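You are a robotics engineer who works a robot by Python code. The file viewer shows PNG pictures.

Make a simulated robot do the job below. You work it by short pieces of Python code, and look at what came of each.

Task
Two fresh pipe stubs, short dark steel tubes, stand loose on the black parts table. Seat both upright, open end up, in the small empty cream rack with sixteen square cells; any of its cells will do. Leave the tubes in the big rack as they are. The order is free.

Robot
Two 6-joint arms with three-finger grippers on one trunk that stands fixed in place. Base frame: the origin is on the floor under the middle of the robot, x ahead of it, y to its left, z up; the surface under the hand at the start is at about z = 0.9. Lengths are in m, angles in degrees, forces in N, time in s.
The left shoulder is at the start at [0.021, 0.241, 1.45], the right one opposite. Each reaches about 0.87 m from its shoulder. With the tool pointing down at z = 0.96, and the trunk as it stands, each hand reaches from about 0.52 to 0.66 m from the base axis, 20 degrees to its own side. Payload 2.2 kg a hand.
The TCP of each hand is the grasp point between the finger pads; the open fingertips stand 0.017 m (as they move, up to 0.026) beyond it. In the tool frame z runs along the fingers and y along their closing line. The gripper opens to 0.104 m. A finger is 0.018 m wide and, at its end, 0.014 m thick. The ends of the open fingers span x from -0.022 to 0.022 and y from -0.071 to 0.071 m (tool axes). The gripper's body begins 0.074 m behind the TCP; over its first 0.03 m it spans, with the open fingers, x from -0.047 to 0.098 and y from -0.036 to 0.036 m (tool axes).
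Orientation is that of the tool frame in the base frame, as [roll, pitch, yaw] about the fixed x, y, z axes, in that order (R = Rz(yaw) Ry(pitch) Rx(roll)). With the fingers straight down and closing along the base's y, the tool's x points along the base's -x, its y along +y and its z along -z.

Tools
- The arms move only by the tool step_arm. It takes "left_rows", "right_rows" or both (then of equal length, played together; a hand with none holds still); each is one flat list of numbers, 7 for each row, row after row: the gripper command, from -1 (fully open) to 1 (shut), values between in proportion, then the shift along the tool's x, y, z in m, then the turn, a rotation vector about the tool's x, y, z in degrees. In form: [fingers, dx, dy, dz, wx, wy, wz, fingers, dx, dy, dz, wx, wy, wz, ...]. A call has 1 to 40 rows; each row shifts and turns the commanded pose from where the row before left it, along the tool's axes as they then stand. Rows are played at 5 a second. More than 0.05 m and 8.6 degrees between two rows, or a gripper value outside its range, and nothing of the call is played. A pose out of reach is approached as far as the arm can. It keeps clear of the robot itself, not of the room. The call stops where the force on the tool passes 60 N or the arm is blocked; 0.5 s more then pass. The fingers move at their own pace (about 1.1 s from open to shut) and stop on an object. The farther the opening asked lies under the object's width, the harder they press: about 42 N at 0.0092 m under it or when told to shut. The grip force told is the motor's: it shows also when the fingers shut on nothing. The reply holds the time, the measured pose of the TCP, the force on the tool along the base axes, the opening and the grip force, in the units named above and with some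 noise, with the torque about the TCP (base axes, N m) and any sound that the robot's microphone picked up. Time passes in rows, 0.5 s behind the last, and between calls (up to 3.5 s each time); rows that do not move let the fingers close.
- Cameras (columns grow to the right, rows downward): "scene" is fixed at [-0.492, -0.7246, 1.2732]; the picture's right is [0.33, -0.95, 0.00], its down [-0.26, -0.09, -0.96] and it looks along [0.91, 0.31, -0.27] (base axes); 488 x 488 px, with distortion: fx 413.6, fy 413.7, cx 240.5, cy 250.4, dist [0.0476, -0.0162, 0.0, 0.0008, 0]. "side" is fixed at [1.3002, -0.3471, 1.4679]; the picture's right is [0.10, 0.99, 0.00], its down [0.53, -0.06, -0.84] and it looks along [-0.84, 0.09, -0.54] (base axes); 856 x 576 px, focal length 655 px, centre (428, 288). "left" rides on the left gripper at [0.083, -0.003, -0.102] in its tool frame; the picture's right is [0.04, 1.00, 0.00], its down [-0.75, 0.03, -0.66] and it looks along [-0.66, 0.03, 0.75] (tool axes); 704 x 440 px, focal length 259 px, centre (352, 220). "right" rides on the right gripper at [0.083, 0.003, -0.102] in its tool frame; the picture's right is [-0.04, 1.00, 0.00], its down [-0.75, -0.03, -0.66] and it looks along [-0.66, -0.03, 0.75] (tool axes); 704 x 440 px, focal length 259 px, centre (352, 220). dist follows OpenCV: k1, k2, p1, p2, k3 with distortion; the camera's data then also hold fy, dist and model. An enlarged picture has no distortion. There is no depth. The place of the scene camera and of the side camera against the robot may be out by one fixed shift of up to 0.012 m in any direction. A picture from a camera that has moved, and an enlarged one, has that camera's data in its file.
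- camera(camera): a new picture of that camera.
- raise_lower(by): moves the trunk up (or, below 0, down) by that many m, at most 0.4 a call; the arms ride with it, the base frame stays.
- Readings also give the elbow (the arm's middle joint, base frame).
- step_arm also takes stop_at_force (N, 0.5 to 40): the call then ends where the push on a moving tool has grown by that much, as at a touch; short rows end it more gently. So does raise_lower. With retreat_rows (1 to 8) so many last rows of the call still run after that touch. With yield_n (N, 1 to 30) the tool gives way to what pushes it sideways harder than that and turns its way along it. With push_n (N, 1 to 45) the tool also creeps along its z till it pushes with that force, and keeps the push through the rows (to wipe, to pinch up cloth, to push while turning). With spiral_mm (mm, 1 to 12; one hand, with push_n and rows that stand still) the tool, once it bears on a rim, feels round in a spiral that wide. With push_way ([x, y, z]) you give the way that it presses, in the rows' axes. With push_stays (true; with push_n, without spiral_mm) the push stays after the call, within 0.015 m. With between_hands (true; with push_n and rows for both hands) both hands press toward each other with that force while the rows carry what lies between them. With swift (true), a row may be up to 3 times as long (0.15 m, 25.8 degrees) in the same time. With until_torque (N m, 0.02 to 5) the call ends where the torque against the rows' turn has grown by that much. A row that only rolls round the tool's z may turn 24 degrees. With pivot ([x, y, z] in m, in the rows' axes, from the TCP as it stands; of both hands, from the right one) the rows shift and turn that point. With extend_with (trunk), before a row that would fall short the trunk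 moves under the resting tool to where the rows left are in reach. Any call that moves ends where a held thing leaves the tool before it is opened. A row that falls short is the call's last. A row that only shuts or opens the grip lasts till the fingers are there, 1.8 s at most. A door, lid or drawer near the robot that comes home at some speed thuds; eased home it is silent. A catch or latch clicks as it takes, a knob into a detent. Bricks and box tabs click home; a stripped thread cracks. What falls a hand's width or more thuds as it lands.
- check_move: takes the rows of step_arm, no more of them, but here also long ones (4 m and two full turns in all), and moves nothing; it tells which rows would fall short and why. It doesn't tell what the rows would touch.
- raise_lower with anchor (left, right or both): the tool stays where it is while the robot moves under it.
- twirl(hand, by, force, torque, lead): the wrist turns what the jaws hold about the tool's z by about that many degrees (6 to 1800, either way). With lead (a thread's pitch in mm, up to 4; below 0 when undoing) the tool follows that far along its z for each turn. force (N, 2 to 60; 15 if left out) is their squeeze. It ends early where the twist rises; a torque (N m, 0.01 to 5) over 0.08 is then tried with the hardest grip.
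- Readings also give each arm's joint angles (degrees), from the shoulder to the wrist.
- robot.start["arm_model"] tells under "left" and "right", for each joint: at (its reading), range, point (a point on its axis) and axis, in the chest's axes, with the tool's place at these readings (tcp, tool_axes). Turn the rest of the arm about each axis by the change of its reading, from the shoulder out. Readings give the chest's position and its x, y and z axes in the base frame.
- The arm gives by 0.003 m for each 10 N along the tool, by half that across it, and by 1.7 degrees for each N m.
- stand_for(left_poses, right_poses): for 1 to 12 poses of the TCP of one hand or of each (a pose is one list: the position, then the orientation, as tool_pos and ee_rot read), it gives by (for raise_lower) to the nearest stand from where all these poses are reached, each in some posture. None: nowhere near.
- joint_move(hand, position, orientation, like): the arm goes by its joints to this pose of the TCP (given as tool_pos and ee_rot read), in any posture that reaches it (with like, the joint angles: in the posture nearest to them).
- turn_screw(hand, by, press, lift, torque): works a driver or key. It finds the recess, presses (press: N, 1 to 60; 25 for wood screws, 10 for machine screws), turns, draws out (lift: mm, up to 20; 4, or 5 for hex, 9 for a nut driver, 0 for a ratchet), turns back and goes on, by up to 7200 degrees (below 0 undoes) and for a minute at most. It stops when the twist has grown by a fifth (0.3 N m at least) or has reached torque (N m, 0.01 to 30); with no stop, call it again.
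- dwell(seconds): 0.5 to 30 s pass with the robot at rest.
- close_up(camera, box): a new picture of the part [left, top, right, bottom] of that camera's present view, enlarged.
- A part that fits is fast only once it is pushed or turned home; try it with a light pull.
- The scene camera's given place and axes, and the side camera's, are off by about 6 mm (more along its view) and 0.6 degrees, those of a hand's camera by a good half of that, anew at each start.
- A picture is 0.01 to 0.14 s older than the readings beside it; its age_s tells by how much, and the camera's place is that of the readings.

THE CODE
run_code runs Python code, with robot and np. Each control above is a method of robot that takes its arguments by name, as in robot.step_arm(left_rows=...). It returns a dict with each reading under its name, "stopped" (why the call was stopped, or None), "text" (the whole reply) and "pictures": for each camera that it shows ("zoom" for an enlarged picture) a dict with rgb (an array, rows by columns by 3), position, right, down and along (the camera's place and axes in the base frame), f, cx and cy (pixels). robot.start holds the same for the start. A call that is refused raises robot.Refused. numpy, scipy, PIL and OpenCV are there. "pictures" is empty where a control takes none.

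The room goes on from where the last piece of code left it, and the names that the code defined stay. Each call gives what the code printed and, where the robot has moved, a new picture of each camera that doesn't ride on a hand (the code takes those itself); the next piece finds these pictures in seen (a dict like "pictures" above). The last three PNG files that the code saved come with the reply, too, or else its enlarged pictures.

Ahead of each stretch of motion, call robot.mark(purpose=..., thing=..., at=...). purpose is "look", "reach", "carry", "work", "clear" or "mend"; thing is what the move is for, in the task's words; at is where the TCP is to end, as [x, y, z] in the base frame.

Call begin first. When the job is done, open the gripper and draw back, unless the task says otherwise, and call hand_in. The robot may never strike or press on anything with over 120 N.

Request:
begin()

```text
The code runs in /workdir/runs/start0.
time_s: 0.0
left_tool_pos: [0.4987, 0.2426, 1.0288]
left_ee_rot: [-180.0, 0.1, -180.0]
left_ft_force: [-0.4, -0.4, 0.8]
left_wrist_torque: [-0.02, 0.01, -0.02]
left_opening: 0.104
left_grip_force: 0.1
left_joint angles: [26.0, -1.3, 0.0, 85.2, -1.7, -111.3, -0.1]
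left_elbow: [0.2004, 0.2307, 1.1547]
right_tool_pos: [0.2075, -0.8098, 1.0803]
right_ee_rot: [-180.0, 0.0, 180.0]
right_ft_force: [-0.6, 0.2, -0.5]
right_wrist_torque: [0.02, -0.01, 0.05]
right_opening: 0.1039
right_grip_force: 0.2
right_joint angles: [-16.1, 79.7, 0.0, 44.7, 94.9, -71.9, -47.6]
right_elbow: [0.034, -0.5788, 1.381]
trunk travel left (down, up): [-0.642, 0.1]
chest position: [-0.0061, 0.0112, 1.4497]
chest axes: [[1.0, 0.0002, 0.0026], [-0.0002, 1.0, -0.0084], [-0.0026, 0.0084, 1.0]]
at 0 s; pictures: scene, side
```

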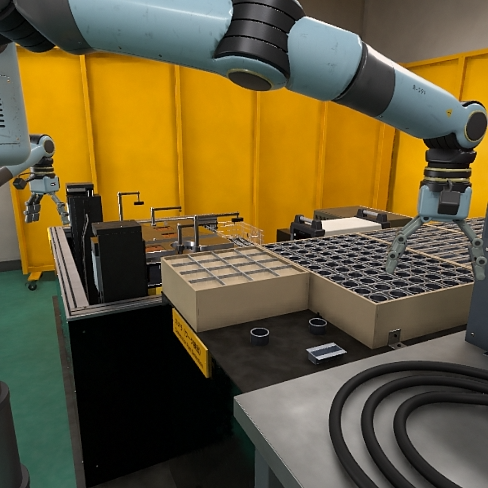

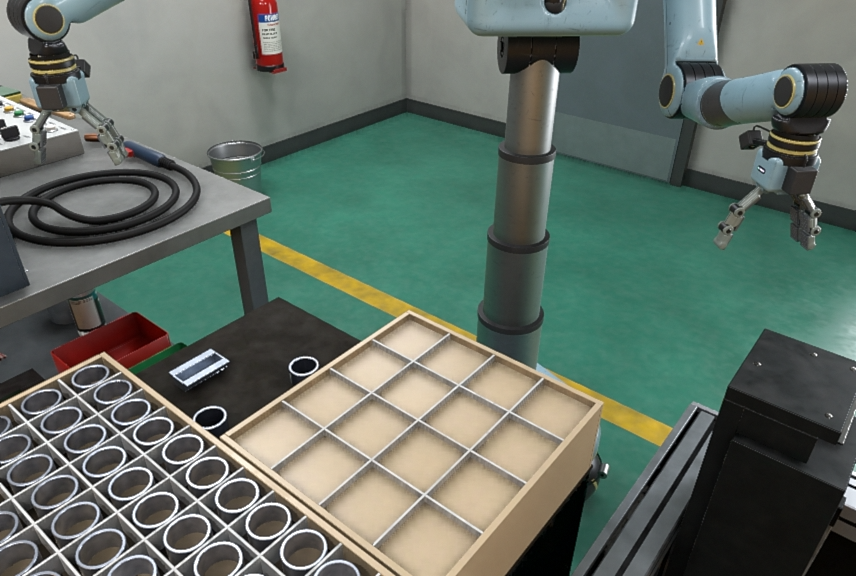

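```python
from PIL import Image
print(robot.start.keys())
print(robot.start['arm_model'])
for k,v in robot.start['pictures'].items():
    print(k,{a:b for a,b in v.items() if a!='rgb'})
z1=robot.close_up(camera='scene',box=[230,290,360,380])
z2=robot.close_up(camera='side',box=[160,330,340,450])
for z in (z1,z2): print({a:b for a,b in z['pictures']['zoom'].items() if a!='rgb'}, z['pictures']['zoom']['rgb'].shape)
Image.fromarray(z1['pictures']['zoom']['rgb']).save('a.png')
Image.fromarray(z2['pictures']['zoom']['rgb']).save('b.png')
r=robot.camera(camera='right')
Image.fromarray(r['pictures']['right']['rgb']).save('c.png')
```

```text
dict_keys(['stopped', 'text', 'time_s', 'left_tool_pos', 'left_ee_rot', 'left_ft_force', 'left_wrist_torque', 'left_opening', 'left_grip_force', 'left_joint angles', 'left_elbow', 'right_tool_pos', 'right_ee_rot', 'right_ft_force', 'right_wrist_torque', 'right_opening', 'right_grip_force', 'right_joint angles', 'right_elbow', 'trunk travel left (down, up)', 'chest position', 'chest axes', 'pictures', 'arm_model'])
{'left': {'at': [26.01, -1.29, 0.0, 85.17, -1.71, -111.27, -0.1], 'range': [[-66.0, 170.0], [-23.0, 147.0], [0.0, 0.0], [2.0, 144.0], [-164.0, 164.0], [-115.0, 115.0], [-172.0, 172.0]], 'point': [[0.0268, 0.1581, 0.0005], [0.0268, 0.2291, 0.0011], [0.0715, 0.2275, -0.0916], [0.2032, 0.2238, -0.2948], [0.3088, 0.2229, -0.287], [0.51, 0.2218, -0.2101], [0.5097, 0.2227, -0.2651]], 'axis': [[0.0, -1.0, -0.0084], [0.9007, -0.0036, 0.4344], [0.0, 0.0, 0.0], [-0.0098, -0.9999, 0.012], [-0.9341, 0.0049, -0.357], [0.0008, -0.9999, -0.0159], [0.0062, -0.0159, 0.9999]], 'slides': [False, False, False, False, False, False, False], 'tcp': [0.5087, 0.2252, -0.4222], 'tool_axes': [[-1.0, 0.0008, 0.0062], [0.0009, 0.9999, 0.0159], [-0.0062, 0.0159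, -0.9999]]}, 'right': {'at': [-16.13, 79.72, 0.0, 44.74, 94.91, -71.94, -47.6], 'range': [[-66.0, 170.0], [-23.0, 147.0], [0.0, 0.0], [2.0, 144.0], [-164.0, 164.0], [-115.0, 115.0], [-172.0, 172.0]], 'point': [[0.0268, -0.1823, -0.0023], [0.0268, -0.2533, -0.0029], [0.0216, -0.3544, -0.0214], [0.0387, -0.5904, -0.0731], [0.0817, -0.6821, -0.1039], [0.2194, -0.8321, -0.1741], [0.2191, -0.8311, -0.2291]], 'axis': [[0.0, -1.0, -0.0084], [-0.9593, -0.0023, 0.2823], [0.0, 0.0, 0.0], [0.2778, -0.1863, 0.9424], [0.6395, -0.6962, -0.3261], [-0.7381, -0.6747, -0.0068], [-0.0065, 0.0171, -0.9998]], 'slides': [False, False, False, False, False, False, False], 'tcp': [0.2181, -0.8284, -0.3863], 'tool_axes': [[-1.0, -0.0006, 0.0064], [-0.0005, 0.9999, 0.0171], [-0.0065, 0.0171, -0.9998]]}}
scene {'position': array([-0.492 , -0.7246,  1.2732]), 'right': array([ 0.326 , -0.9454,  0.    ]), 'down': array([-0.2598, -0.0896, -0.9615]), 'along': array([ 0.909 ,  0.3134, -0.2748]), 'f': 413.6, 'cx': 240.5, 'cy': 250.4, 'fy': 413.7, 'dist': array([ 0.0476, -0.0162,  0.    ,  0.0008,  0.    ]), 'model': 'radial', 'age_s': 0.028}
right {'position': array([ 0.1244, -0.8074,  1.1829]), 'right': array([0.0396, 0.9992, 0.0012]), 'down': array([ 0.7534, -0.0307,  0.6568]), 'along': array([ 0.6563, -0.025 , -0.7541]), 'f': 259.2, 'cx': 352.0, 'cy': 220.0, 'age_s': 0.035}
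left {'position': array([0.4157, 0.2392, 1.1321]), 'right': array([-3.810e-02,  9.993e-01, -5.000e-04]), 'down': array([0.7531, 0.0291, 0.6572]), 'along': array([ 0.6567,  0.0246, -0.7537]), 'f': 259.2, 'cx': 352.0, 'cy': 220.0, 'age_s': 0.036}
side {'position': array([ 1.3002, -0.3471,  1.4679]), 'right': array([0.1043, 0.9945, 0.    ]), 'down': array([ 0.5333, -0.0559, -0.8441]), 'along': array([-0.8395,  0.088 , -0.5362]), 'f': 654.6, 'cx': 428.0, 'cy': 288.0, 'age_s': 0.029}
{'position': array([-0.492 , -0.7246,  1.2732]), 'right': array([ 0.326 , -0.9454,  0.    ]), 'down': array([-0.2598, -0.0896, -0.9615]), 'along': array([ 0.909 ,  0.3134, -0.2748]), 'f': 1559.7, 'cx': 39.4, 'cy': -73.5, 'age_s': 0.028} (488, 488, 3)
{'position': array([ 1.3002, -0.3471,  1.4679]), 'right': array([0.1043, 0.9945, 0.    ]), 'down': array([ 0.5333, -0.0559, -0.8441]), 'along': array([-0.8395,  0.088 , -0.5362]), 'f': 3113.1, 'cx': 1274.5, 'cy': -197.1, 'age_s': 0.029} (576, 856, 3)
at 0 s; pictures: a.png, b.png, c.png
```

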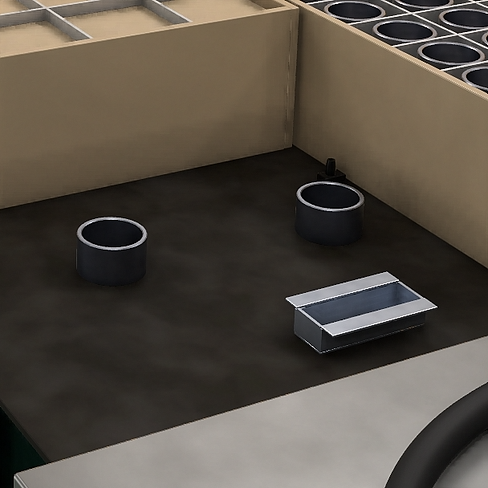

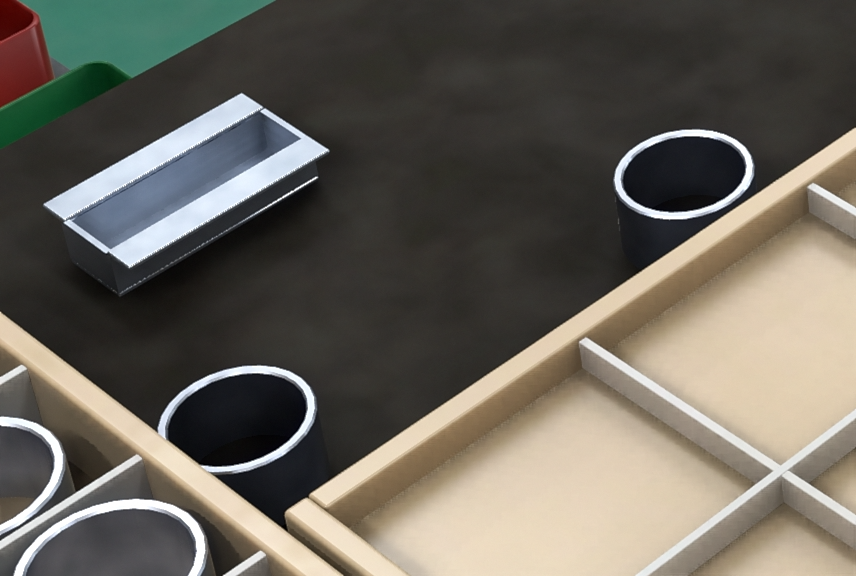

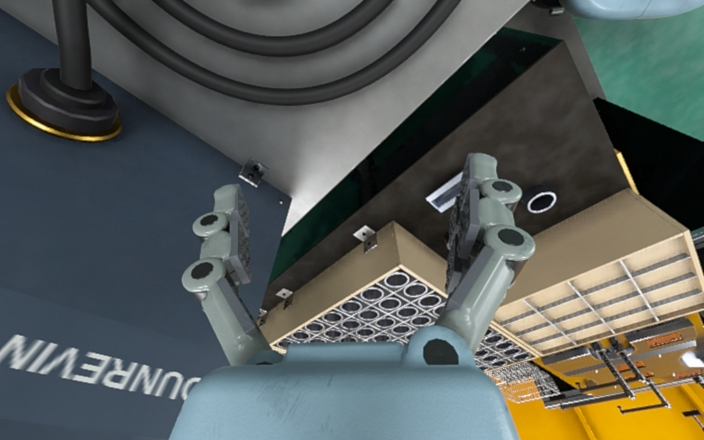

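```python
import cv2
from scipy.spatial.transform import Rotation as Rot
def ray(p,u,v):
    if 'dist' in p:
        K=np.array([[p['f'],0,p['cx']],[0,p.get('fy',p['f']),p['cy']],[0,0,1]])
        x,y=cv2.undistortPoints(np.array([[[u,v]]],float),K,np.array(p['dist'],float))[0,0]
    else:
        x=(u-p['cx'])/p['f'];y=(v-p['cy'])/p['f']
    d=np.array(p['along'])+x*np.array(p['right'])+y*np.array(p['down'])
    return np.array(p['position']),d/np.linalg.norm(d)
def tri(*obs):
    A=np.zeros((3,3));b=np.zeros(3);rs=[]
    for p,u,v in obs:
        o,d=ray(p,u,v);M=np.eye(3)-np.outer(d,d);A+=M;b+=M@o;rs.append((o,M))
    X=np.linalg.solve(A,b)
    return X.round(4),[round(float(np.linalg.norm(M@(X-o))),4) for o,M in rs]
def onz(p,u,v,z):
    o,d=ray(p,u,v);return o+d*(z-o[2])/d[2]
def proj(p,X):
    X=np.asarray(X)-p['position'];z=X@p['along']
    x=X@p['right']/z;y=X@p['down']/z
    if 'dist' in p:
        k1,k2,p1,p2,k3=p['dist'];r2=x*x+y*y;s=1+k1*r2+k2*r2*r2
        x,y=x*s+2*p1*x*y+p2*(r2+2*x*x),y*s+p1*(r2+2*y*y)+2*p2*x*y
    return np.stack([p['cx']+p['f']*x,p['cy']+p['f']*y],-1)
A=z1['pictures']['zoom'];B=z2['pictures']['zoom'];C=r['pictures']['right']
S=robot.start['pictures']['scene'];D=robot.start['pictures']['side']
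print('stub1',tri((A,112,233),(B,684.5,174)), tri((A,112,233),(B,684.5,174),(C,541.5,202)))
print('stub2',tri((A,330,196),(B,238,419)))
print('tray',tri((A,286,298),(B,243,94)),tri((A,386,272),(B,329,151)),tri((A,437,306),(B,127,268)),tri((A,333,335),(B,44,205)))
print('tray alt',tri((A,286,298),(B,329,151)),tri((A,386,272),(B,127,268)),tri((A,437,306),(B,44,205)),tri((A,333,335),(B,243,94)))
print('rack',tri((S,196,292),(D,410,311)),tri((S,161,258),(D,603,403)),tri((S,309,271),(D,221,437)), tri((A,297,8),(B,309,495)))
z3=robot.close_up(camera='scene',box=[150,210,330,390])
z4=robot.close_up(camera='side',box=[200,296,620,576])
z5=robot.close_up(camera='right',box=[400,130,704,380])
for z,n in ((z3,'a'),(z4,'b'),(z5,'c')): Image.fromarray(z['pictures']['zoom']['rgb']).save(n+'.png')
```

```text
stub1 (array([ 0.4383, -0.4598,  0.7791]), [0.0034, 0.0034]) (array([ 0.4398, -0.4579,  0.7814]), [0.0031, 0.0052, 0.0046])
stub2 (array([ 0.5469, -0.5919,  0.7789]), [0.0041, 0.0041])
tray (array([ 0.3847, -0.6031,  0.7856]), [0.0175, 0.0175]) (array([ 0.421 , -0.6144,  0.785 ]), [0.028, 0.028]) (array([ 0.4436, -0.6646,  0.7579]), [0.0094, 0.0094]) (array([ 0.4088, -0.6503,  0.7593]), [0.038, 0.038])
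tray alt (array([ 0.4039, -0.5864,  0.7717]), [0.0039, 0.0039]) (array([ 0.461 , -0.6435,  0.7715]), [0.0051, 0.0051]) (array([ 0.4254, -0.679 ,  0.7722]), [0.0045, 0.0045]) (array([ 0.368 , -0.622 ,  0.7723]), [0.0041, 0.0041])
rack (array([ 0.4287, -0.2844,  0.8696]), [0.0007, 0.0007]) (array([ 0.6705, -0.0445,  0.8686]), [0.0013, 0.0013]) (array([ 0.687 , -0.5387,  0.8735]), [0.0036, 0.0036]) (array([ 0.6801, -0.5375,  0.8721]), [0.0013, 0.0013])
at 0 s; pictures: a.png, b.png, c.png
```

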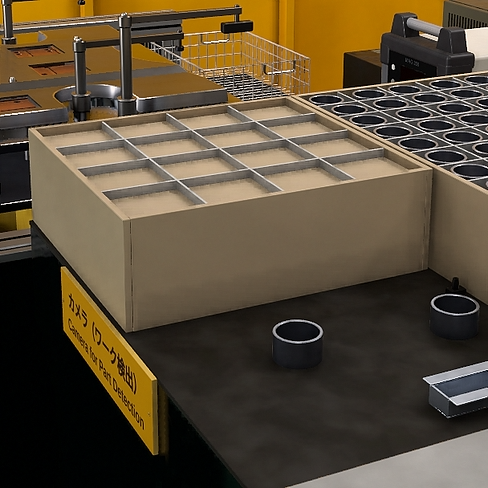

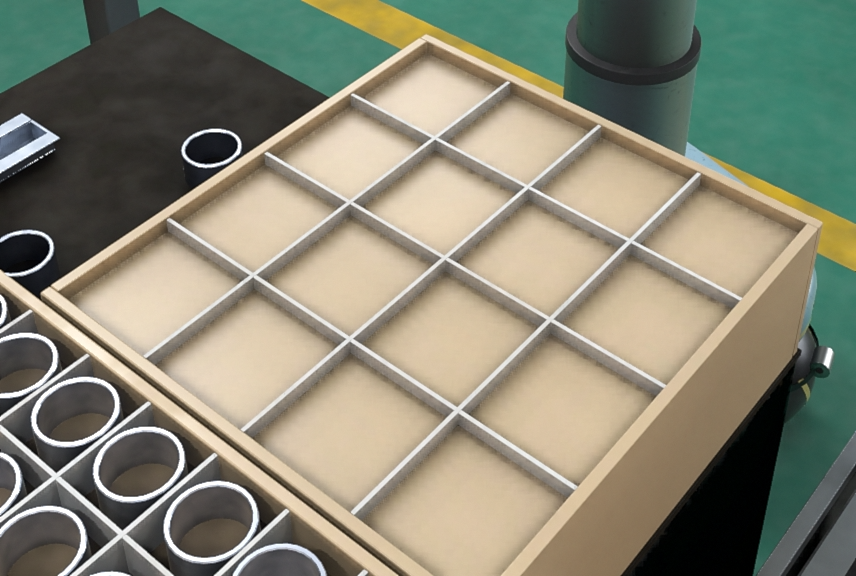

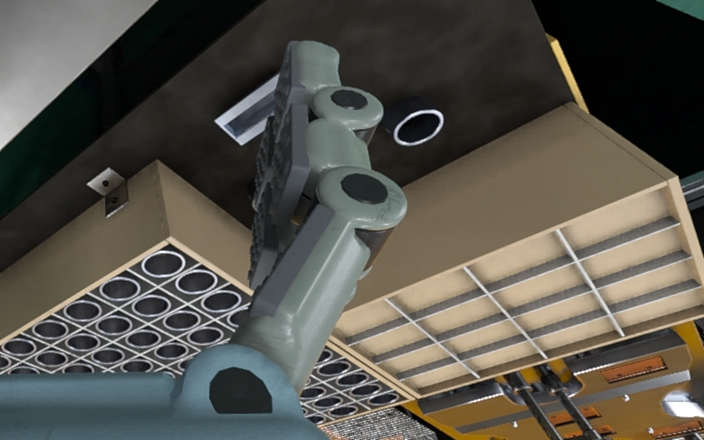

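```python
def pose(p,yaw=135,pitch=0): return list(p)+[180,pitch,yaw]
P=[pose([0.439,-0.459,0.77]),pose([0.547,-0.592,0.77]),pose([0.547,-0.592,0.93]),pose([0.439,-0.459,0.93]),pose([0.555,-0.345,0.87]),pose([0.615,-0.405,0.87]),pose([0.615,-0.405,0.93])]
print(robot.stand_for(right_poses=P))
for p in P: print(p,robot.stand_for(right_poses=[p])['text'])
l=robot.camera(camera='left')
Image.fromarray(l['pictures']['left']['rgb']).save('c.png')
z6=robot.close_up(camera='scene',box=[328,130,488,380])
z7=robot.close_up(camera='side',box=[0,0,300,330])
for z,n in ((z6,'a'),(z7,'b')): Image.fromarray(z['pictures']['zoom']['rgb']).save(n+'.png')
```

```text
{'stopped': None, 'text': 'by: None', 'by': None, 'pictures': {}}
[0.439, -0.459, 0.77, 180, 0, 135] by: -0.2
[0.547, -0.592, 0.77, 180, 0, 135] by: -0.6
[0.547, -0.592, 0.93, 180, 0, 135] by: -0.4
[0.439, -0.459, 0.93, 180, 0, 135] by: -0.1
[0.555, -0.345, 0.87, 180, 0, 135] by: -0.2
[0.615, -0.405, 0.87, 180, 0, 135] by: -0.3
[0.615, -0.405, 0.93, 180, 0, 135] by: -0.2
at 0 s; pictures: scene, side, c.png, a.png, b.png
```

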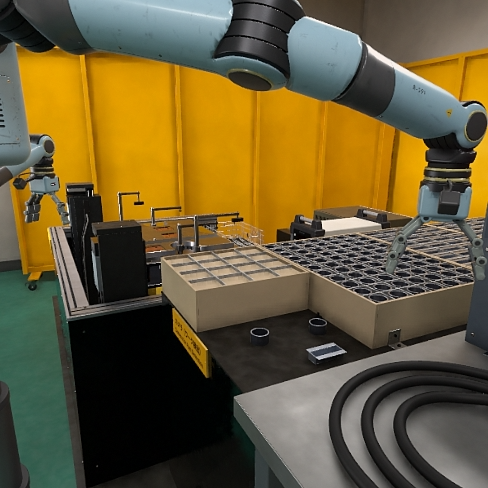

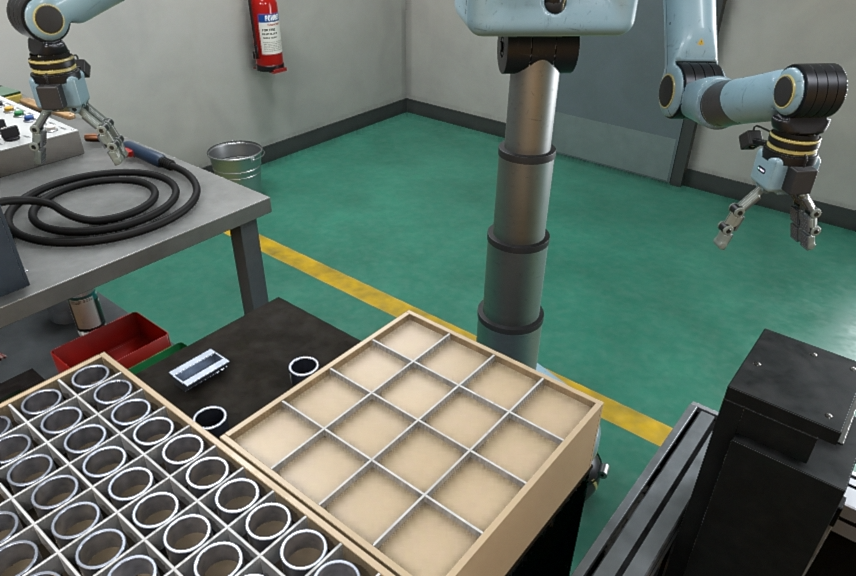

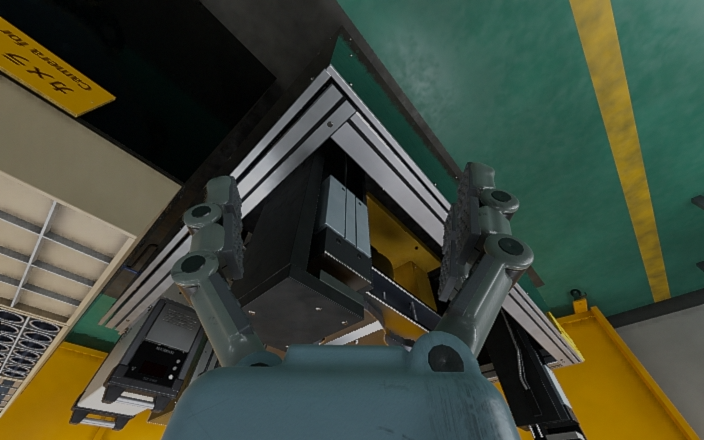

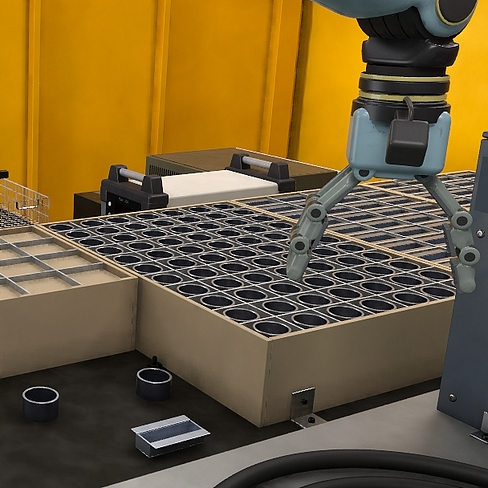

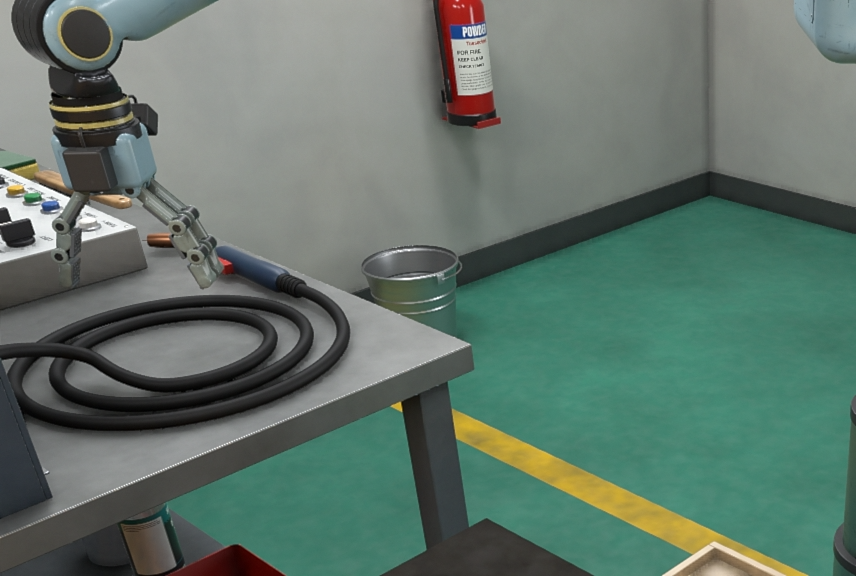

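```python
L=l['pictures']['left']
print('frame corner',tri((L,331,66),(D,694,403)), tri((L,331,66),(D,694,403),(S,67,319)))
print('black col top',tri((L,292,264),(D,765,330)), tri((L,292,264),(D,765,330),(S,98,230)))
print('grey table corner',tri((S,234,397),(D,270,198)))
print('grey table edge',onz(C,292,198,0.9),onz(C,530,0,0.9))
Z6=z6['pictures']['zoom'];Z7=z7['pictures']['zoom']
print('welder foot',tri((Z6,438,409),(Z7,51,497)), tri((Z6,438,409),(C,292,198)))
print('big rack corner',tri((Z6,267,340),(C,400,264)),tri((Z6,261,427),(C,394,222)))
Z3=z3['pictures']['zoom'];Z4=z4['pictures']['zoom'];Z5=z5['pictures']['zoom']
print('small rack foot',tri((Z3,128,332),(Z5,573,101)), 'top', tri((Z3,124,220),(Z5,677,179),(Z4,425,36)))
from scipy.optimize import least_squares
AM=robot.start['arm_model']
CH=np.array(robot.start['chest position']);CA=np.array(robot.start['chest axes']).T
def fk(h,q,dz=0):
    m=AM[h];T=np.eye(4);pts=[]
    for i in range(7):
        a=np.array(m['axis'][i]);p=np.array(m['point'][i])
        pts.append((T@np.r_[p,1])[:3])
        if np.linalg.norm(a)<.5: continue
        R=Rot.from_rotvec(a/np.linalg.norm(a)*np.radians(q[i]-m['at'][i])).as_matrix()
        M=np.eye(4);M[:3,:3]=R;M[:3,3]=p-R@p;T=T@M
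    tcp=(T@np.r_[m['tcp'],1])[:3];R=T[:3,:3]@np.array(m['tool_axes']).T
    w=lambda x:CH+[0,0,dz]+CA@x
    return w(tcp),CA@R,[w(x) for x in pts]
def ik(h,p,R,dz=0,q0=None):
    m=AM[h];idx=[0,1,3,4,5,6];q0=np.array(m['at'] if q0 is None else q0,float)
    lo=np.array(m['range'])[idx,0];hi=np.array(m['range'])[idx,1]
    def f(x):
        q=np.zeros(7);q[idx]=x;a,b,_=fk(h,q,dz)
        return np.r_[a-p,0.2*Rot.from_matrix(b@R.T).as_rotvec()]
    s=least_squares(f,np.clip(q0[idx],lo+.01,hi-.01),bounds=(lo,hi),x_scale=50,gtol=1e-12)
    q=np.zeros(7);q[idx]=s.x
    return q,np.linalg.norm(s.fun)
def RR(yaw,tilt=0):
    # tilt>0: wrist leans toward tool +x
    return Rot.from_euler('xyz',[180,0,yaw],degrees=True).as_matrix()@Rot.from_euler('y',-tilt,degrees=True).as_matrix()
np.set_printoptions(precision=4,suppress=True,linewidth=150)
print(fk('right',AM['right']['at'])[:2],RR(135,20))
for tilt in (0,10,15,20,30):
  for dz in (-0.1,-0.15,-0.2,-0.25,-0.3,-0.35):
    out=[]
    for p in ([0.547,-0.592,0.78],[0.547,-0.592,0.93],[0.439,-0.459,0.78],[0.439,-0.459,0.93],[0.555,-0.345,0.93]):
        q,e=ik('right',np.array(p),RR(135,tilt),dz,[30,30,0,45,40,-80,0]);out.append(f"{e:.3f} el{q[3]:.0f} w{q[5]:.0f}")
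    print(tilt,dz,out)
```

```text
frame corner (array([0.4969, 0.2076, 0.6847]), [0.0033, 0.0033]) (array([0.4963, 0.2087, 0.6866]), [0.0027, 0.0045, 0.0028])
black col top (array([0.6399, 0.1798, 0.9491]), [0.0025, 0.0025]) (array([0.6427, 0.1779, 0.9511]), [0.0043, 0.0026, 0.0037])
grey table corner (array([ 0.0128, -0.5428,  0.8919]), [0.0025, 0.0025])
grey table edge [ 0.32805223 -0.89599015  0.9       ] [ 0.13390404 -0.65907284  0.9       ]
welder foot (array([ 0.3276, -0.898 ,  0.8936]), [0.0057, 0.0057]) (array([ 0.3383, -0.8981,  0.8855]), [0.0024, 0.0024])
big rack corner (array([ 0.5199, -0.7301,  0.8618]), [0.0001, 0.0001]) (array([ 0.5158, -0.7302,  0.7428]), [0.0031, 0.0031])
small rack foot (array([ 0.427 , -0.2826,  0.7591]), [0.0046, 0.0046]) top (array([ 0.4322, -0.2833,  0.8759]), [0.0043, 0.0078, 0.0057])
(array([ 0.2132, -0.8204,  1.0709]), array([[-1.    , -0.0007, -0.0039],
       [-0.0007,  1.    ,  0.0087],
       [ 0.0038,  0.0087, -1.    ]])) [[-0.6645  0.7071  0.2418]
 [ 0.6645  0.7071 -0.2418]
 [-0.342   0.     -0.9397]]
0 -0.1 ['0.047 el11 w-56', '0.001 el11 w-77', '0.000 el64 w-83', '0.000 el89 w-105', '0.000 el68 w-104']
0 -0.15 ['0.029 el11 w-63', '0.000 el32 w-92', '0.000 el75 w-91', '0.000 el94 w-111', '0.000 el73 w-112']
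0 -0.2 ['0.014 el11 w-70', '0.000 el40 w-100', '0.000 el83 w-98', '0.005 el98 w-115', '0.014 el77 w-115']
0 -0.25 ['0.001 el11 w-77', '0.000 el44 w-107', '0.000 el89 w-105', '0.018 el102 w-115', '0.040 el81 w-115']
0 -0.3 ['0.000 el32 w-92', '0.000 el46 w-112', '0.000 el94 w-111', '0.029 el105 w-115', '0.063 el86 w-115']
0 -0.35 ['0.000 el40 w-100', '0.005 el41 w-115', '0.005 el98 w-115', '0.040 el107 w-115', '0.084 el91 w-115']
10 -0.1 ['0.026 el11 w-49', '0.000 el46 w-83', '0.000 el73 w-77', '0.000 el97 w-99', '0.000 el77 w-100']
10 -0.15 ['0.007 el11 w-57', '0.000 el53 w-91', '0.000 el83 w-85', '0.000 el102 w-106', '0.000 el82 w-108']
10 -0.2 ['0.000 el33 w-73', '0.000 el58 w-98', '0.000 el91 w-92', '0.000 el105 w-112', '0.000 el86 w-115']
10 -0.25 ['0.000 el46 w-83', '0.000 el61 w-104', '0.000 el97 w-99', '0.007 el108 w-115', '0.025 el89 w-115']
10 -0.3 ['0.000 el53 w-91', '0.000 el63 w-110', '0.000 el102 w-106', '0.018 el111 w-115', '0.049 el92 w-115']
10 -0.35 ['0.000 el58 w-98', '0.000 el62 w-115', '0.000 el105 w-112', '0.029 el113 w-115', '0.071 el95 w-115']
15 -0.1 ['0.017 el11 w-45', '0.000 el54 w-81', '0.000 el77 w-74', '0.000 el100 w-96', '0.000 el80 w-97']
15 -0.15 ['0.000 el24 w-59', '0.000 el60 w-88', '0.000 el86 w-82', '0.000 el105 w-103', '0.000 el86 w-105']
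15 -0.2 ['0.000 el44 w-72', '0.000 el65 w-95', '0.000 el94 w-89', '0.000 el109 w-109', '0.000 el89 w-112']
15 -0.25 ['0.000 el54 w-81', '0.000 el68 w-102', '0.000 el100 w-96', '0.002 el111 w-115', '0.015 el93 w-115']
15 -0.3 ['0.000 el60 w-88', '0.000 el69 w-107', '0.000 el105 w-103', '0.014 el114 w-115', '0.039 el95 w-115']
15 -0.35 ['0.000 el65 w-95', '0.000 el69 w-113', '0.000 el109 w-109', '0.025 el116 w-115', '0.061 el97 w-115']
20 -0.1 ['0.008 el11 w-41', '0.000 el60 w-78', '0.000 el80 w-70', '0.000 el103 w-93', '0.000 el84 w-94']
20 -0.15 ['0.000 el37 w-59', '0.000 el66 w-86', '0.000 el89 w-78', '0.000 el108 w-100', '0.000 el89 w-102']
20 -0.2 ['0.000 el51 w-70', '0.000 el71 w-92', '0.000 el97 w-86', '0.000 el112 w-107', '0.000 el93 w-109']
20 -0.25 ['0.000 el60 w-78', '0.000 el74 w-99', '0.000 el103 w-93', '0.000 el115 w-113', '0.004 el95 w-115']
20 -0.3 ['0.000 el66 w-86', '0.000 el75 w-105', '0.000 el108 w-100', '0.009 el117 w-115', '0.028 el98 w-115']
20 -0.35 ['0.000 el71 w-92', '0.000 el75 w-110', '0.000 el112 w-107', '0.020 el118 w-115', '0.049 el100 w-115']
30 -0.1 ['0.000 el29 w-41', '0.000 el69 w-72', '0.000 el83 w-63', '0.000 el108 w-87', '0.000 el88 w-87']
30 -0.15 ['0.000 el49 w-54', '0.000 el75 w-79', '0.000 el93 w-71', '0.000 el113 w-94', '0.000 el94 w-95']
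30 -0.2 ['0.000 el61 w-63', '0.000 el80 w-86', '0.000 el101 w-79', '0.000 el117 w-102', '0.000 el98 w-102']
30 -0.25 ['0.000 el69 w-72', '0.000 el83 w-92', '0.000 el108 w-87', '0.000 el121 w-108', '0.000 el101 w-109']
30 -0.3 ['0.000 el75 w-79', '0.000 el85 w-98', '0.000 el113 w-94', '0.001 el122 w-115', '0.002 el103 w-115']
30 -0.35 ['0.000 el80 w-86', '0.000 el85 w-104', '0.000 el117 w-102', '0.013 el124 w-115', '0.022 el104 w-115']
at 0 s; pictures: none, as the robot has not moved
```

```python
z8=robot.close_up(camera='side',box=[300,340,450,441])
z9=robot.close_up(camera='scene',box=[245,290,335,380])
z10=robot.close_up(camera='scene',box=[195,230,285,320])
Z8,Z9,Z10=[z['pictures']['zoom'] for z in (z8,z9,z10)]
Image.fromarray(Z8['rgb']).save('a.png')
Image.fromarray(Z9['rgb']).resize((976,976),Image.LANCZOS).point(lambda v:int(255*(v/255)**0.6)).save('b.png')
Image.fromarray(Z10['rgb']).resize((976,976),Image.LANCZOS).save('c.png')
```

```text
at 0 s; pictures: a.png, b.png, c.png
```

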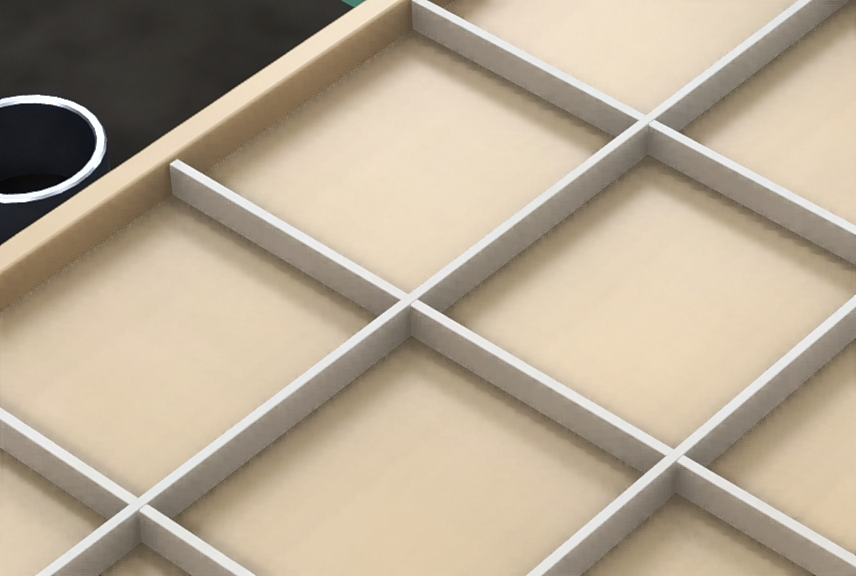

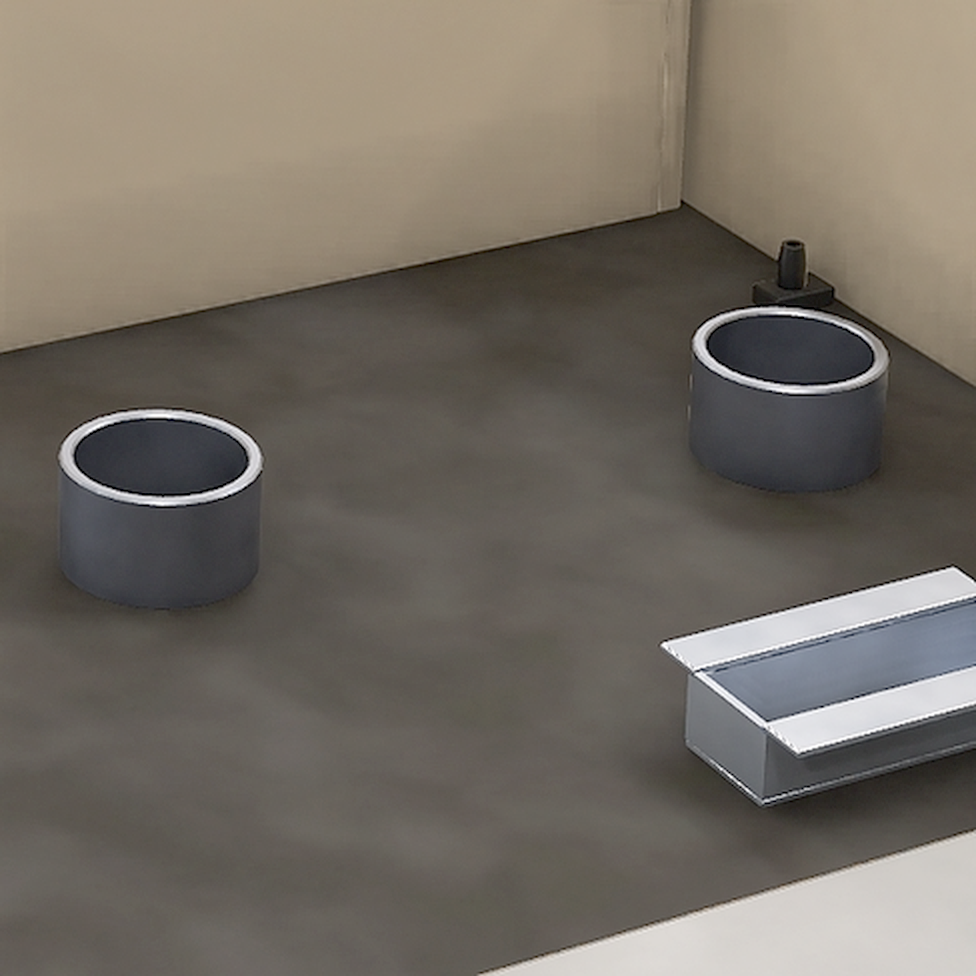

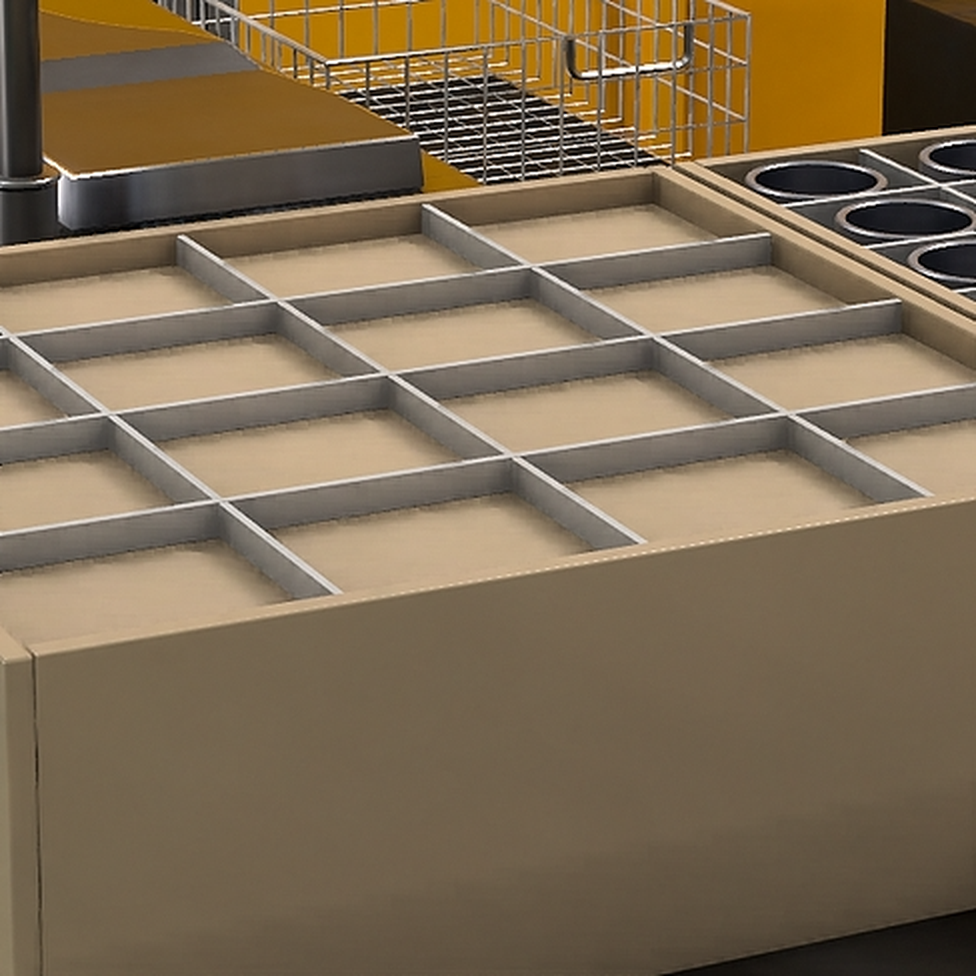

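```python
def height(p,top,uvb):
    o,d=ray(p,*uvb);t=((top[:2]-o[:2])@d[:2])/(d[:2]@d[:2]);return top[2]-(o+t*d)[2]
# grid crossings (i along near wall from the robot-side corner, j inward)
g={}
g[1,1]=tri((Z8,647,121),(Z10,219/2,499/2));g[2,1]=tri((Z8,410,299),(Z10,513/2,456/2));g[3,1]=tri((Z8,139,503),(Z10,786/2,414/2));g[2,2]=tri((Z8,676,455),(Z10,388/2,374/2))
print(g)
print('depth',height(Z8,onz(Z8,411,305,0.87),(411,336)),height(Z10,onz(Z10,513/2,459/2,0.87),(513/2,492/2)))
for nm,lft,rgt,nt,nb in (('s1',(58,458),(264,458),(161,506),(161,608)),('s2',(692,348),(890,355),(792,395),(789,492))):
    a=onz(Z9,lft[0]/2,lft[1]/2,.779);b=onz(Z9,rgt[0]/2,rgt[1]/2,.779)
    print(nm,(a+b)/2,np.linalg.norm(a-b),height(Z9,onz(Z9,nt[0]/2,nt[1]/2,.779),(nb[0]/2,nb[1]/2)))
ea=np.array([.7071,-.7071,0]);eb=np.array([.7071,.7071,0])
s2=onz(Z9,791/2,351/2,.779)
for nm,u,v,z in (('wall0',682,202,.749),('wall1',975,387,.749),('small wall',0,352,.749),('pin base',753,303,.749),('pin base',833,303,.749),('pin top',792,243,.772),('tray',955,566,.772),('tray',660,644,.772)):
    X=onz(Z9,u/2,v/2,z)-s2;print(nm,round(X@ea,4),round(X@eb,4))
za=robot.close_up(camera='right',box=[160,130,560,380])
zb=robot.close_up(camera='side',box=[690,130,856,260])
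zc=robot.close_up(camera='scene',box=[378,175,488,285])
for z,n in ((za,'a'),(zb,'b'),(zc,'c')): Image.fromarray(z['pictures']['zoom']['rgb']).save(n+'.png')
```

```text
{(1, 1): (array([ 0.5573, -0.288 ,  0.8706]), [0.0029, 0.0029]), (2, 1): (array([ 0.6187, -0.3502,  0.8702]), [0.0027, 0.0027]), (3, 1): (array([ 0.6804, -0.4119,  0.8699]), [0.0033, 0.0033]), (2, 2): (array([ 0.6772, -0.2918,  0.8697]), [0.0027, 0.0027])}
depth 0.009759900547224754 0.009633699046892596
s1 [ 0.4373 -0.4567  0.779 ] 0.04873507725672279 0.026275039388002797
s2 [ 0.5432 -0.5886  0.779 ] 0.048709085266287394 0.026043268742590775
wall0 0.0683 0.1426
wall1 0.0688 0.012
small wall -0.1493 0.1412
pin base 0.047 0.0789
pin base 0.0664 0.0694
pin top 0.0483 0.0651
tray -0.024 -0.096
tray -0.1049 -0.0959
at 0 s; pictures: a.png, b.png, c.png
```

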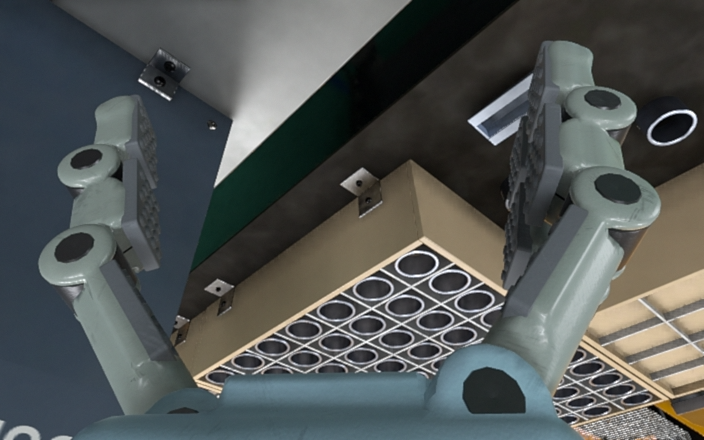

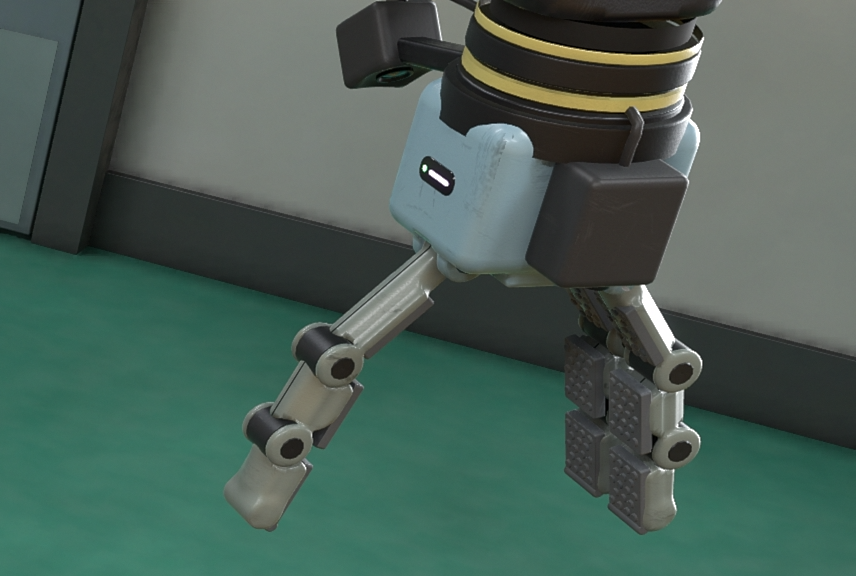

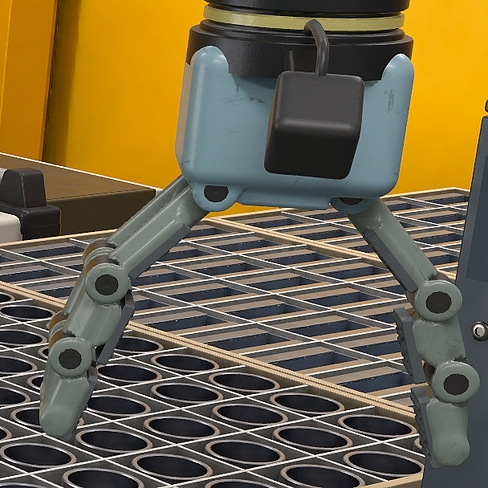

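```python
off=fk('right',AM['right']['at'])[0]-np.array(robot.start['right_tool_pos'])
G21=np.array([0.6187,-0.3502,0.87])
def cell(i,j): return G21+ea*0.0873*(i-2.5)+eb*0.0827*(j-1.5)
def P6(p,R): return [float(x) for x in p]+[float(x) for x in Rot.from_matrix(R).as_euler('xyz',degrees=True)]
pts={'s2':[0.546,-0.591,0.789],'s2up':[0.546,-0.591,0.93],'s1':[0.438,-0.459,0.789],'s1up':[0.46,-0.45,0.93]}
for i in (2,3,4): pts[f'c{i}1']=list(cell(i,1)[:2])+[0.93]
pts['c32']=list(cell(3,2)[:2])+[0.93]
print(pts)
for tilt in (0,5,8,10,12,15):
  print(tilt,{k:robot.stand_for(right_poses=[P6(p,RR(135,tilt))])['by'] for k,p in pts.items()})
  for dz in (-0.18,-0.2,-0.22,-0.25):
    out=[]
    for k,p in pts.items():
        q,e=ik('right',np.array(p)+off,RR(135,tilt),dz,[30,30,0,45,40,-80,0]);out.append(f"{k} {e:.3f} el{q[3]:.0f} w{q[5]:.0f}")
    print('  ',dz,' | '.join(out))
```

```text
{'s2': [0.546, -0.591, 0.789], 's2up': [0.546, -0.591, 0.93], 's1': [0.438, -0.459, 0.789], 's1up': [0.46, -0.45, 0.93], 'c21': [np.float64(0.5585965), np.float64(-0.34857367), 0.93], 'c31': [np.float64(0.62032633), np.float64(-0.4103035), 0.93], 'c41': [np.float64(0.68205616), np.float64(-0.47203333000000003), 0.93], 'c32': [np.float64(0.6788035), np.float64(-0.35182633), 0.93]}
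0 {'s2': -0.6, 's2up': -0.4, 's1': -0.2, 's1up': -0.1, 'c21': -0.1, 'c31': -0.2, 'c41': None, 'c32': None}
   -0.18 s2 0.026 el11 w-66 | s2up 0.000 el28 w-92 | s1 0.000 el77 w-94 | s1up 0.000 el89 w-114 | c21 0.000 el71 w-113 | c31 0.000 el37 w-97 | c41 0.041 el11 w-76 | c32 0.018 el11 w-80
   -0.2 s2 0.020 el11 w-69 | s2up 0.000 el32 w-95 | s1 0.000 el80 w-97 | s1up 0.004 el91 w-115 | c21 0.002 el73 w-115 | c31 0.000 el40 w-100 | c41 0.039 el11 w-78 | c32 0.015 el11 w-82
   -0.22 s2 0.015 el11 w-72 | s2up 0.000 el35 w-99 | s1 0.000 el83 w-100 | s1up 0.011 el93 w-115 | c21 0.013 el74 w-115 | c31 0.000 el42 w-103 | c41 0.037 el11 w-80 | c32 0.013 el11 w-85
   -0.25 s2 0.008 el11 w-76 | s2up 0.000 el38 w-103 | s1 0.000 el86 w-104 | s1up 0.021 el96 w-115 | c21 0.028 el75 w-115 | c31 0.000 el44 w-107 | c41 0.034 el11 w-83 | c32 0.010 el11 w-88
5 {'s2': -0.6, 's2up': -0.4, 's1': -0.2, 's1up': -0.1, 'c21': -0.1, 'c31': -0.2, 'c41': None, 'c32': None}
   -0.18 s2 0.014 el11 w-63 | s2up 0.000 el42 w-93 | s1 0.000 el82 w-92 | s1up 0.000 el93 w-111 | c21 0.000 el76 w-111 | c31 0.000 el47 w-97 | c41 0.030 el11 w-73 | c32 0.008 el11 w-78
   -0.2 s2 0.008 el11 w-66 | s2up 0.000 el45 w-96 | s1 0.000 el85 w-94 | s1up 0.000 el95 w-114 | c21 0.000 el78 w-114 | c31 0.000 el49 w-100 | c41 0.028 el11 w-75 | c32 0.005 el11 w-80
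   -0.22 s2 0.003 el11 w-69 | s2up 0.000 el46 w-99 | s1 0.000 el87 w-97 | s1up 0.004 el96 w-115 | c21 0.006 el79 w-115 | c31 0.000 el51 w-103 | c41 0.025 el11 w-77 | c32 0.003 el11 w-83
   -0.25 s2 0.000 el26 w-79 | s2up 0.000 el49 w-103 | s1 0.000 el91 w-101 | s1up 0.014 el99 w-115 | c21 0.021 el81 w-115 | c31 0.000 el53 w-107 | c41 0.023 el11 w-80 | c32 0.000 el11 w-86
8 {'s2': -0.6, 's2up': -0.4, 's1': -0.2, 's1up': -0.1, 'c21': -0.1, 'c31': -0.2, 'c41': None, 'c32': -0.3}
   -0.18 s2 0.008 el11 w-61 | s2up 0.000 el48 w-93 | s1 0.000 el84 w-90 | s1up 0.000 el96 w-110 | c21 0.000 el79 w-110 | c31 0.000 el52 w-97 | c41 0.024 el11 w-72 | c32 0.002 el11 w-77
   -0.2 s2 0.001 el11 w-64 | s2up 0.000 el50 w-96 | s1 0.000 el87 w-93 | s1up 0.000 el97 w-112 | c21 0.000 el80 w-113 | c31 0.000 el54 w-100 | c41 0.021 el11 w-74 | c32 0.000 el19 w-83
   -0.22 s2 0.000 el25 w-73 | s2up 0.000 el52 w-98 | s1 0.000 el90 w-95 | s1up 0.000 el98 w-115 | c21 0.001 el81 w-115 | c31 0.000 el55 w-102 | c41 0.019 el11 w-76 | c32 0.000 el25 w-88
   -0.25 s2 0.000 el36 w-81 | s2up 0.000 el54 w-102 | s1 0.000 el93 w-99 | s1up 0.010 el101 w-115 | c21 0.017 el83 w-115 | c31 0.000 el57 w-106 | c41 0.016 el11 w-79 | c32 0.000 el29 w-93
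10 {'s2': -0.6, 's2up': -0.4, 's1': -0.2, 's1up': -0.1, 'c21': -0.2, 'c31': -0.2, 'c41': None, 'c32': -0.3}
   -0.18 s2 0.003 el11 w-60 | s2up 0.000 el52 w-92 | s1 0.000 el86 w-89 | s1up 0.000 el97 w-109 | c21 0.000 el80 w-109 | c31 0.000 el54 w-97 | c41 0.019 el11 w-71 | c32 0.000 el22 w-81
   -0.2 s2 0.000 el23 w-68 | s2up 0.000 el54 w-95 | s1 0.000 el88 w-91 | s1up 0.000 el99 w-111 | c21 0.000 el82 w-112 | c31 0.000 el56 w-99 | c41 0.017 el11 w-73 | c32 0.000 el28 w-86
   -0.22 s2 0.000 el32 w-74 | s2up 0.000 el55 w-98 | s1 0.000 el91 w-94 | s1up 0.000 el100 w-114 | c21 0.000 el83 w-114 | c31 0.000 el58 w-102 | c41 0.014 el11 w-75 | c32 0.000 el31 w-89
   -0.25 s2 0.000 el40 w-81 | s2up 0.000 el57 w-101 | s1 0.000 el95 w-98 | s1up 0.008 el102 w-115 | c21 0.013 el85 w-115 | c31 0.000 el60 w-106 | c41 0.012 el11 w-78 | c32 0.000 el35 w-94
12 {'s2': -0.5, 's2up': -0.4, 's1': -0.2, 's1up': -0.1, 'c21': -0.2, 'c31': -0.2, 'c41': -0.4, 'c32': -0.3}
   -0.18 s2 0.000 el19 w-63 | s2up 0.000 el55 w-91 | s1 0.000 el87 w-87 | s1up 0.000 el99 w-108 | c21 0.000 el82 w-108 | c31 0.000 el57 w-96 | c41 0.015 el11 w-70 | c32 0.000 el29 w-83
   -0.2 s2 0.000 el31 w-70 | s2up 0.000 el57 w-94 | s1 0.000 el90 w-90 | s1up 0.000 el100 w-110 | c21 0.000 el83 w-111 | c31 0.000 el59 w-99 | c41 0.012 el11 w-72 | c32 0.000 el33 w-87
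   -0.22 s2 0.000 el37 w-74 | s2up 0.000 el58 w-97 | s1 0.000 el93 w-93 | s1up 0.000 el101 w-113 | c21 0.000 el85 w-114 | c31 0.000 el60 w-101 | c41 0.010 el11 w-74 | c32 0.000 el36 w-90
   -0.25 s2 0.000 el44 w-80 | s2up 0.000 el60 w-101 | s1 0.000 el96 w-97 | s1up 0.005 el103 w-115 | c21 0.010 el86 w-115 | c31 0.000 el62 w-105 | c41 0.007 el11 w-77 | c32 0.000 el39 w-94
15 {'s2': -0.5, 's2up': -0.4, 's1': -0.2, 's1up': -0.1, 'c21': -0.2, 'c31': -0.2, 'c41': -0.4, 'c32': -0.3}
   -0.18 s2 0.000 el31 w-65 | s2up 0.000 el59 w-90 | s1 0.000 el89 w-85 | s1up 0.000 el101 w-106 | c21 0.000 el84 w-107 | c31 0.000 el61 w-95 | c41 0.009 el11 w-68 | c32 0.000 el36 w-84
   -0.2 s2 0.000 el38 w-70 | s2up 0.000 el61 w-93 | s1 0.000 el92 w-88 | s1up 0.000 el103 w-109 | c21 0.000 el86 w-109 | c31 0.000 el62 w-98 | c41 0.006 el11 w-70 | c32 0.000 el39 w-88
   -0.22 s2 0.000 el43 w-74 | s2up 0.000 el62 w-95 | s1 0.000 el95 w-91 | s1up 0.000 el104 w-112 | c21 0.000 el87 w-112 | c31 0.000 el64 w-100 | c41 0.004 el11 w-73 | c32 0.000 el42 w-91
   -0.25 s2 0.000 el49 w-79 | s2up 0.000 el64 w-99 | s1 0.000 el98 w-95 | s1up 0.001 el105 w-115 | c21 0.004 el89 w-115 | c31 0.000 el66 w-104 | c41 0.001 el11 w-76 | c32 0.000 el44 w-95
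at 0 s; pictures: scene, side
```

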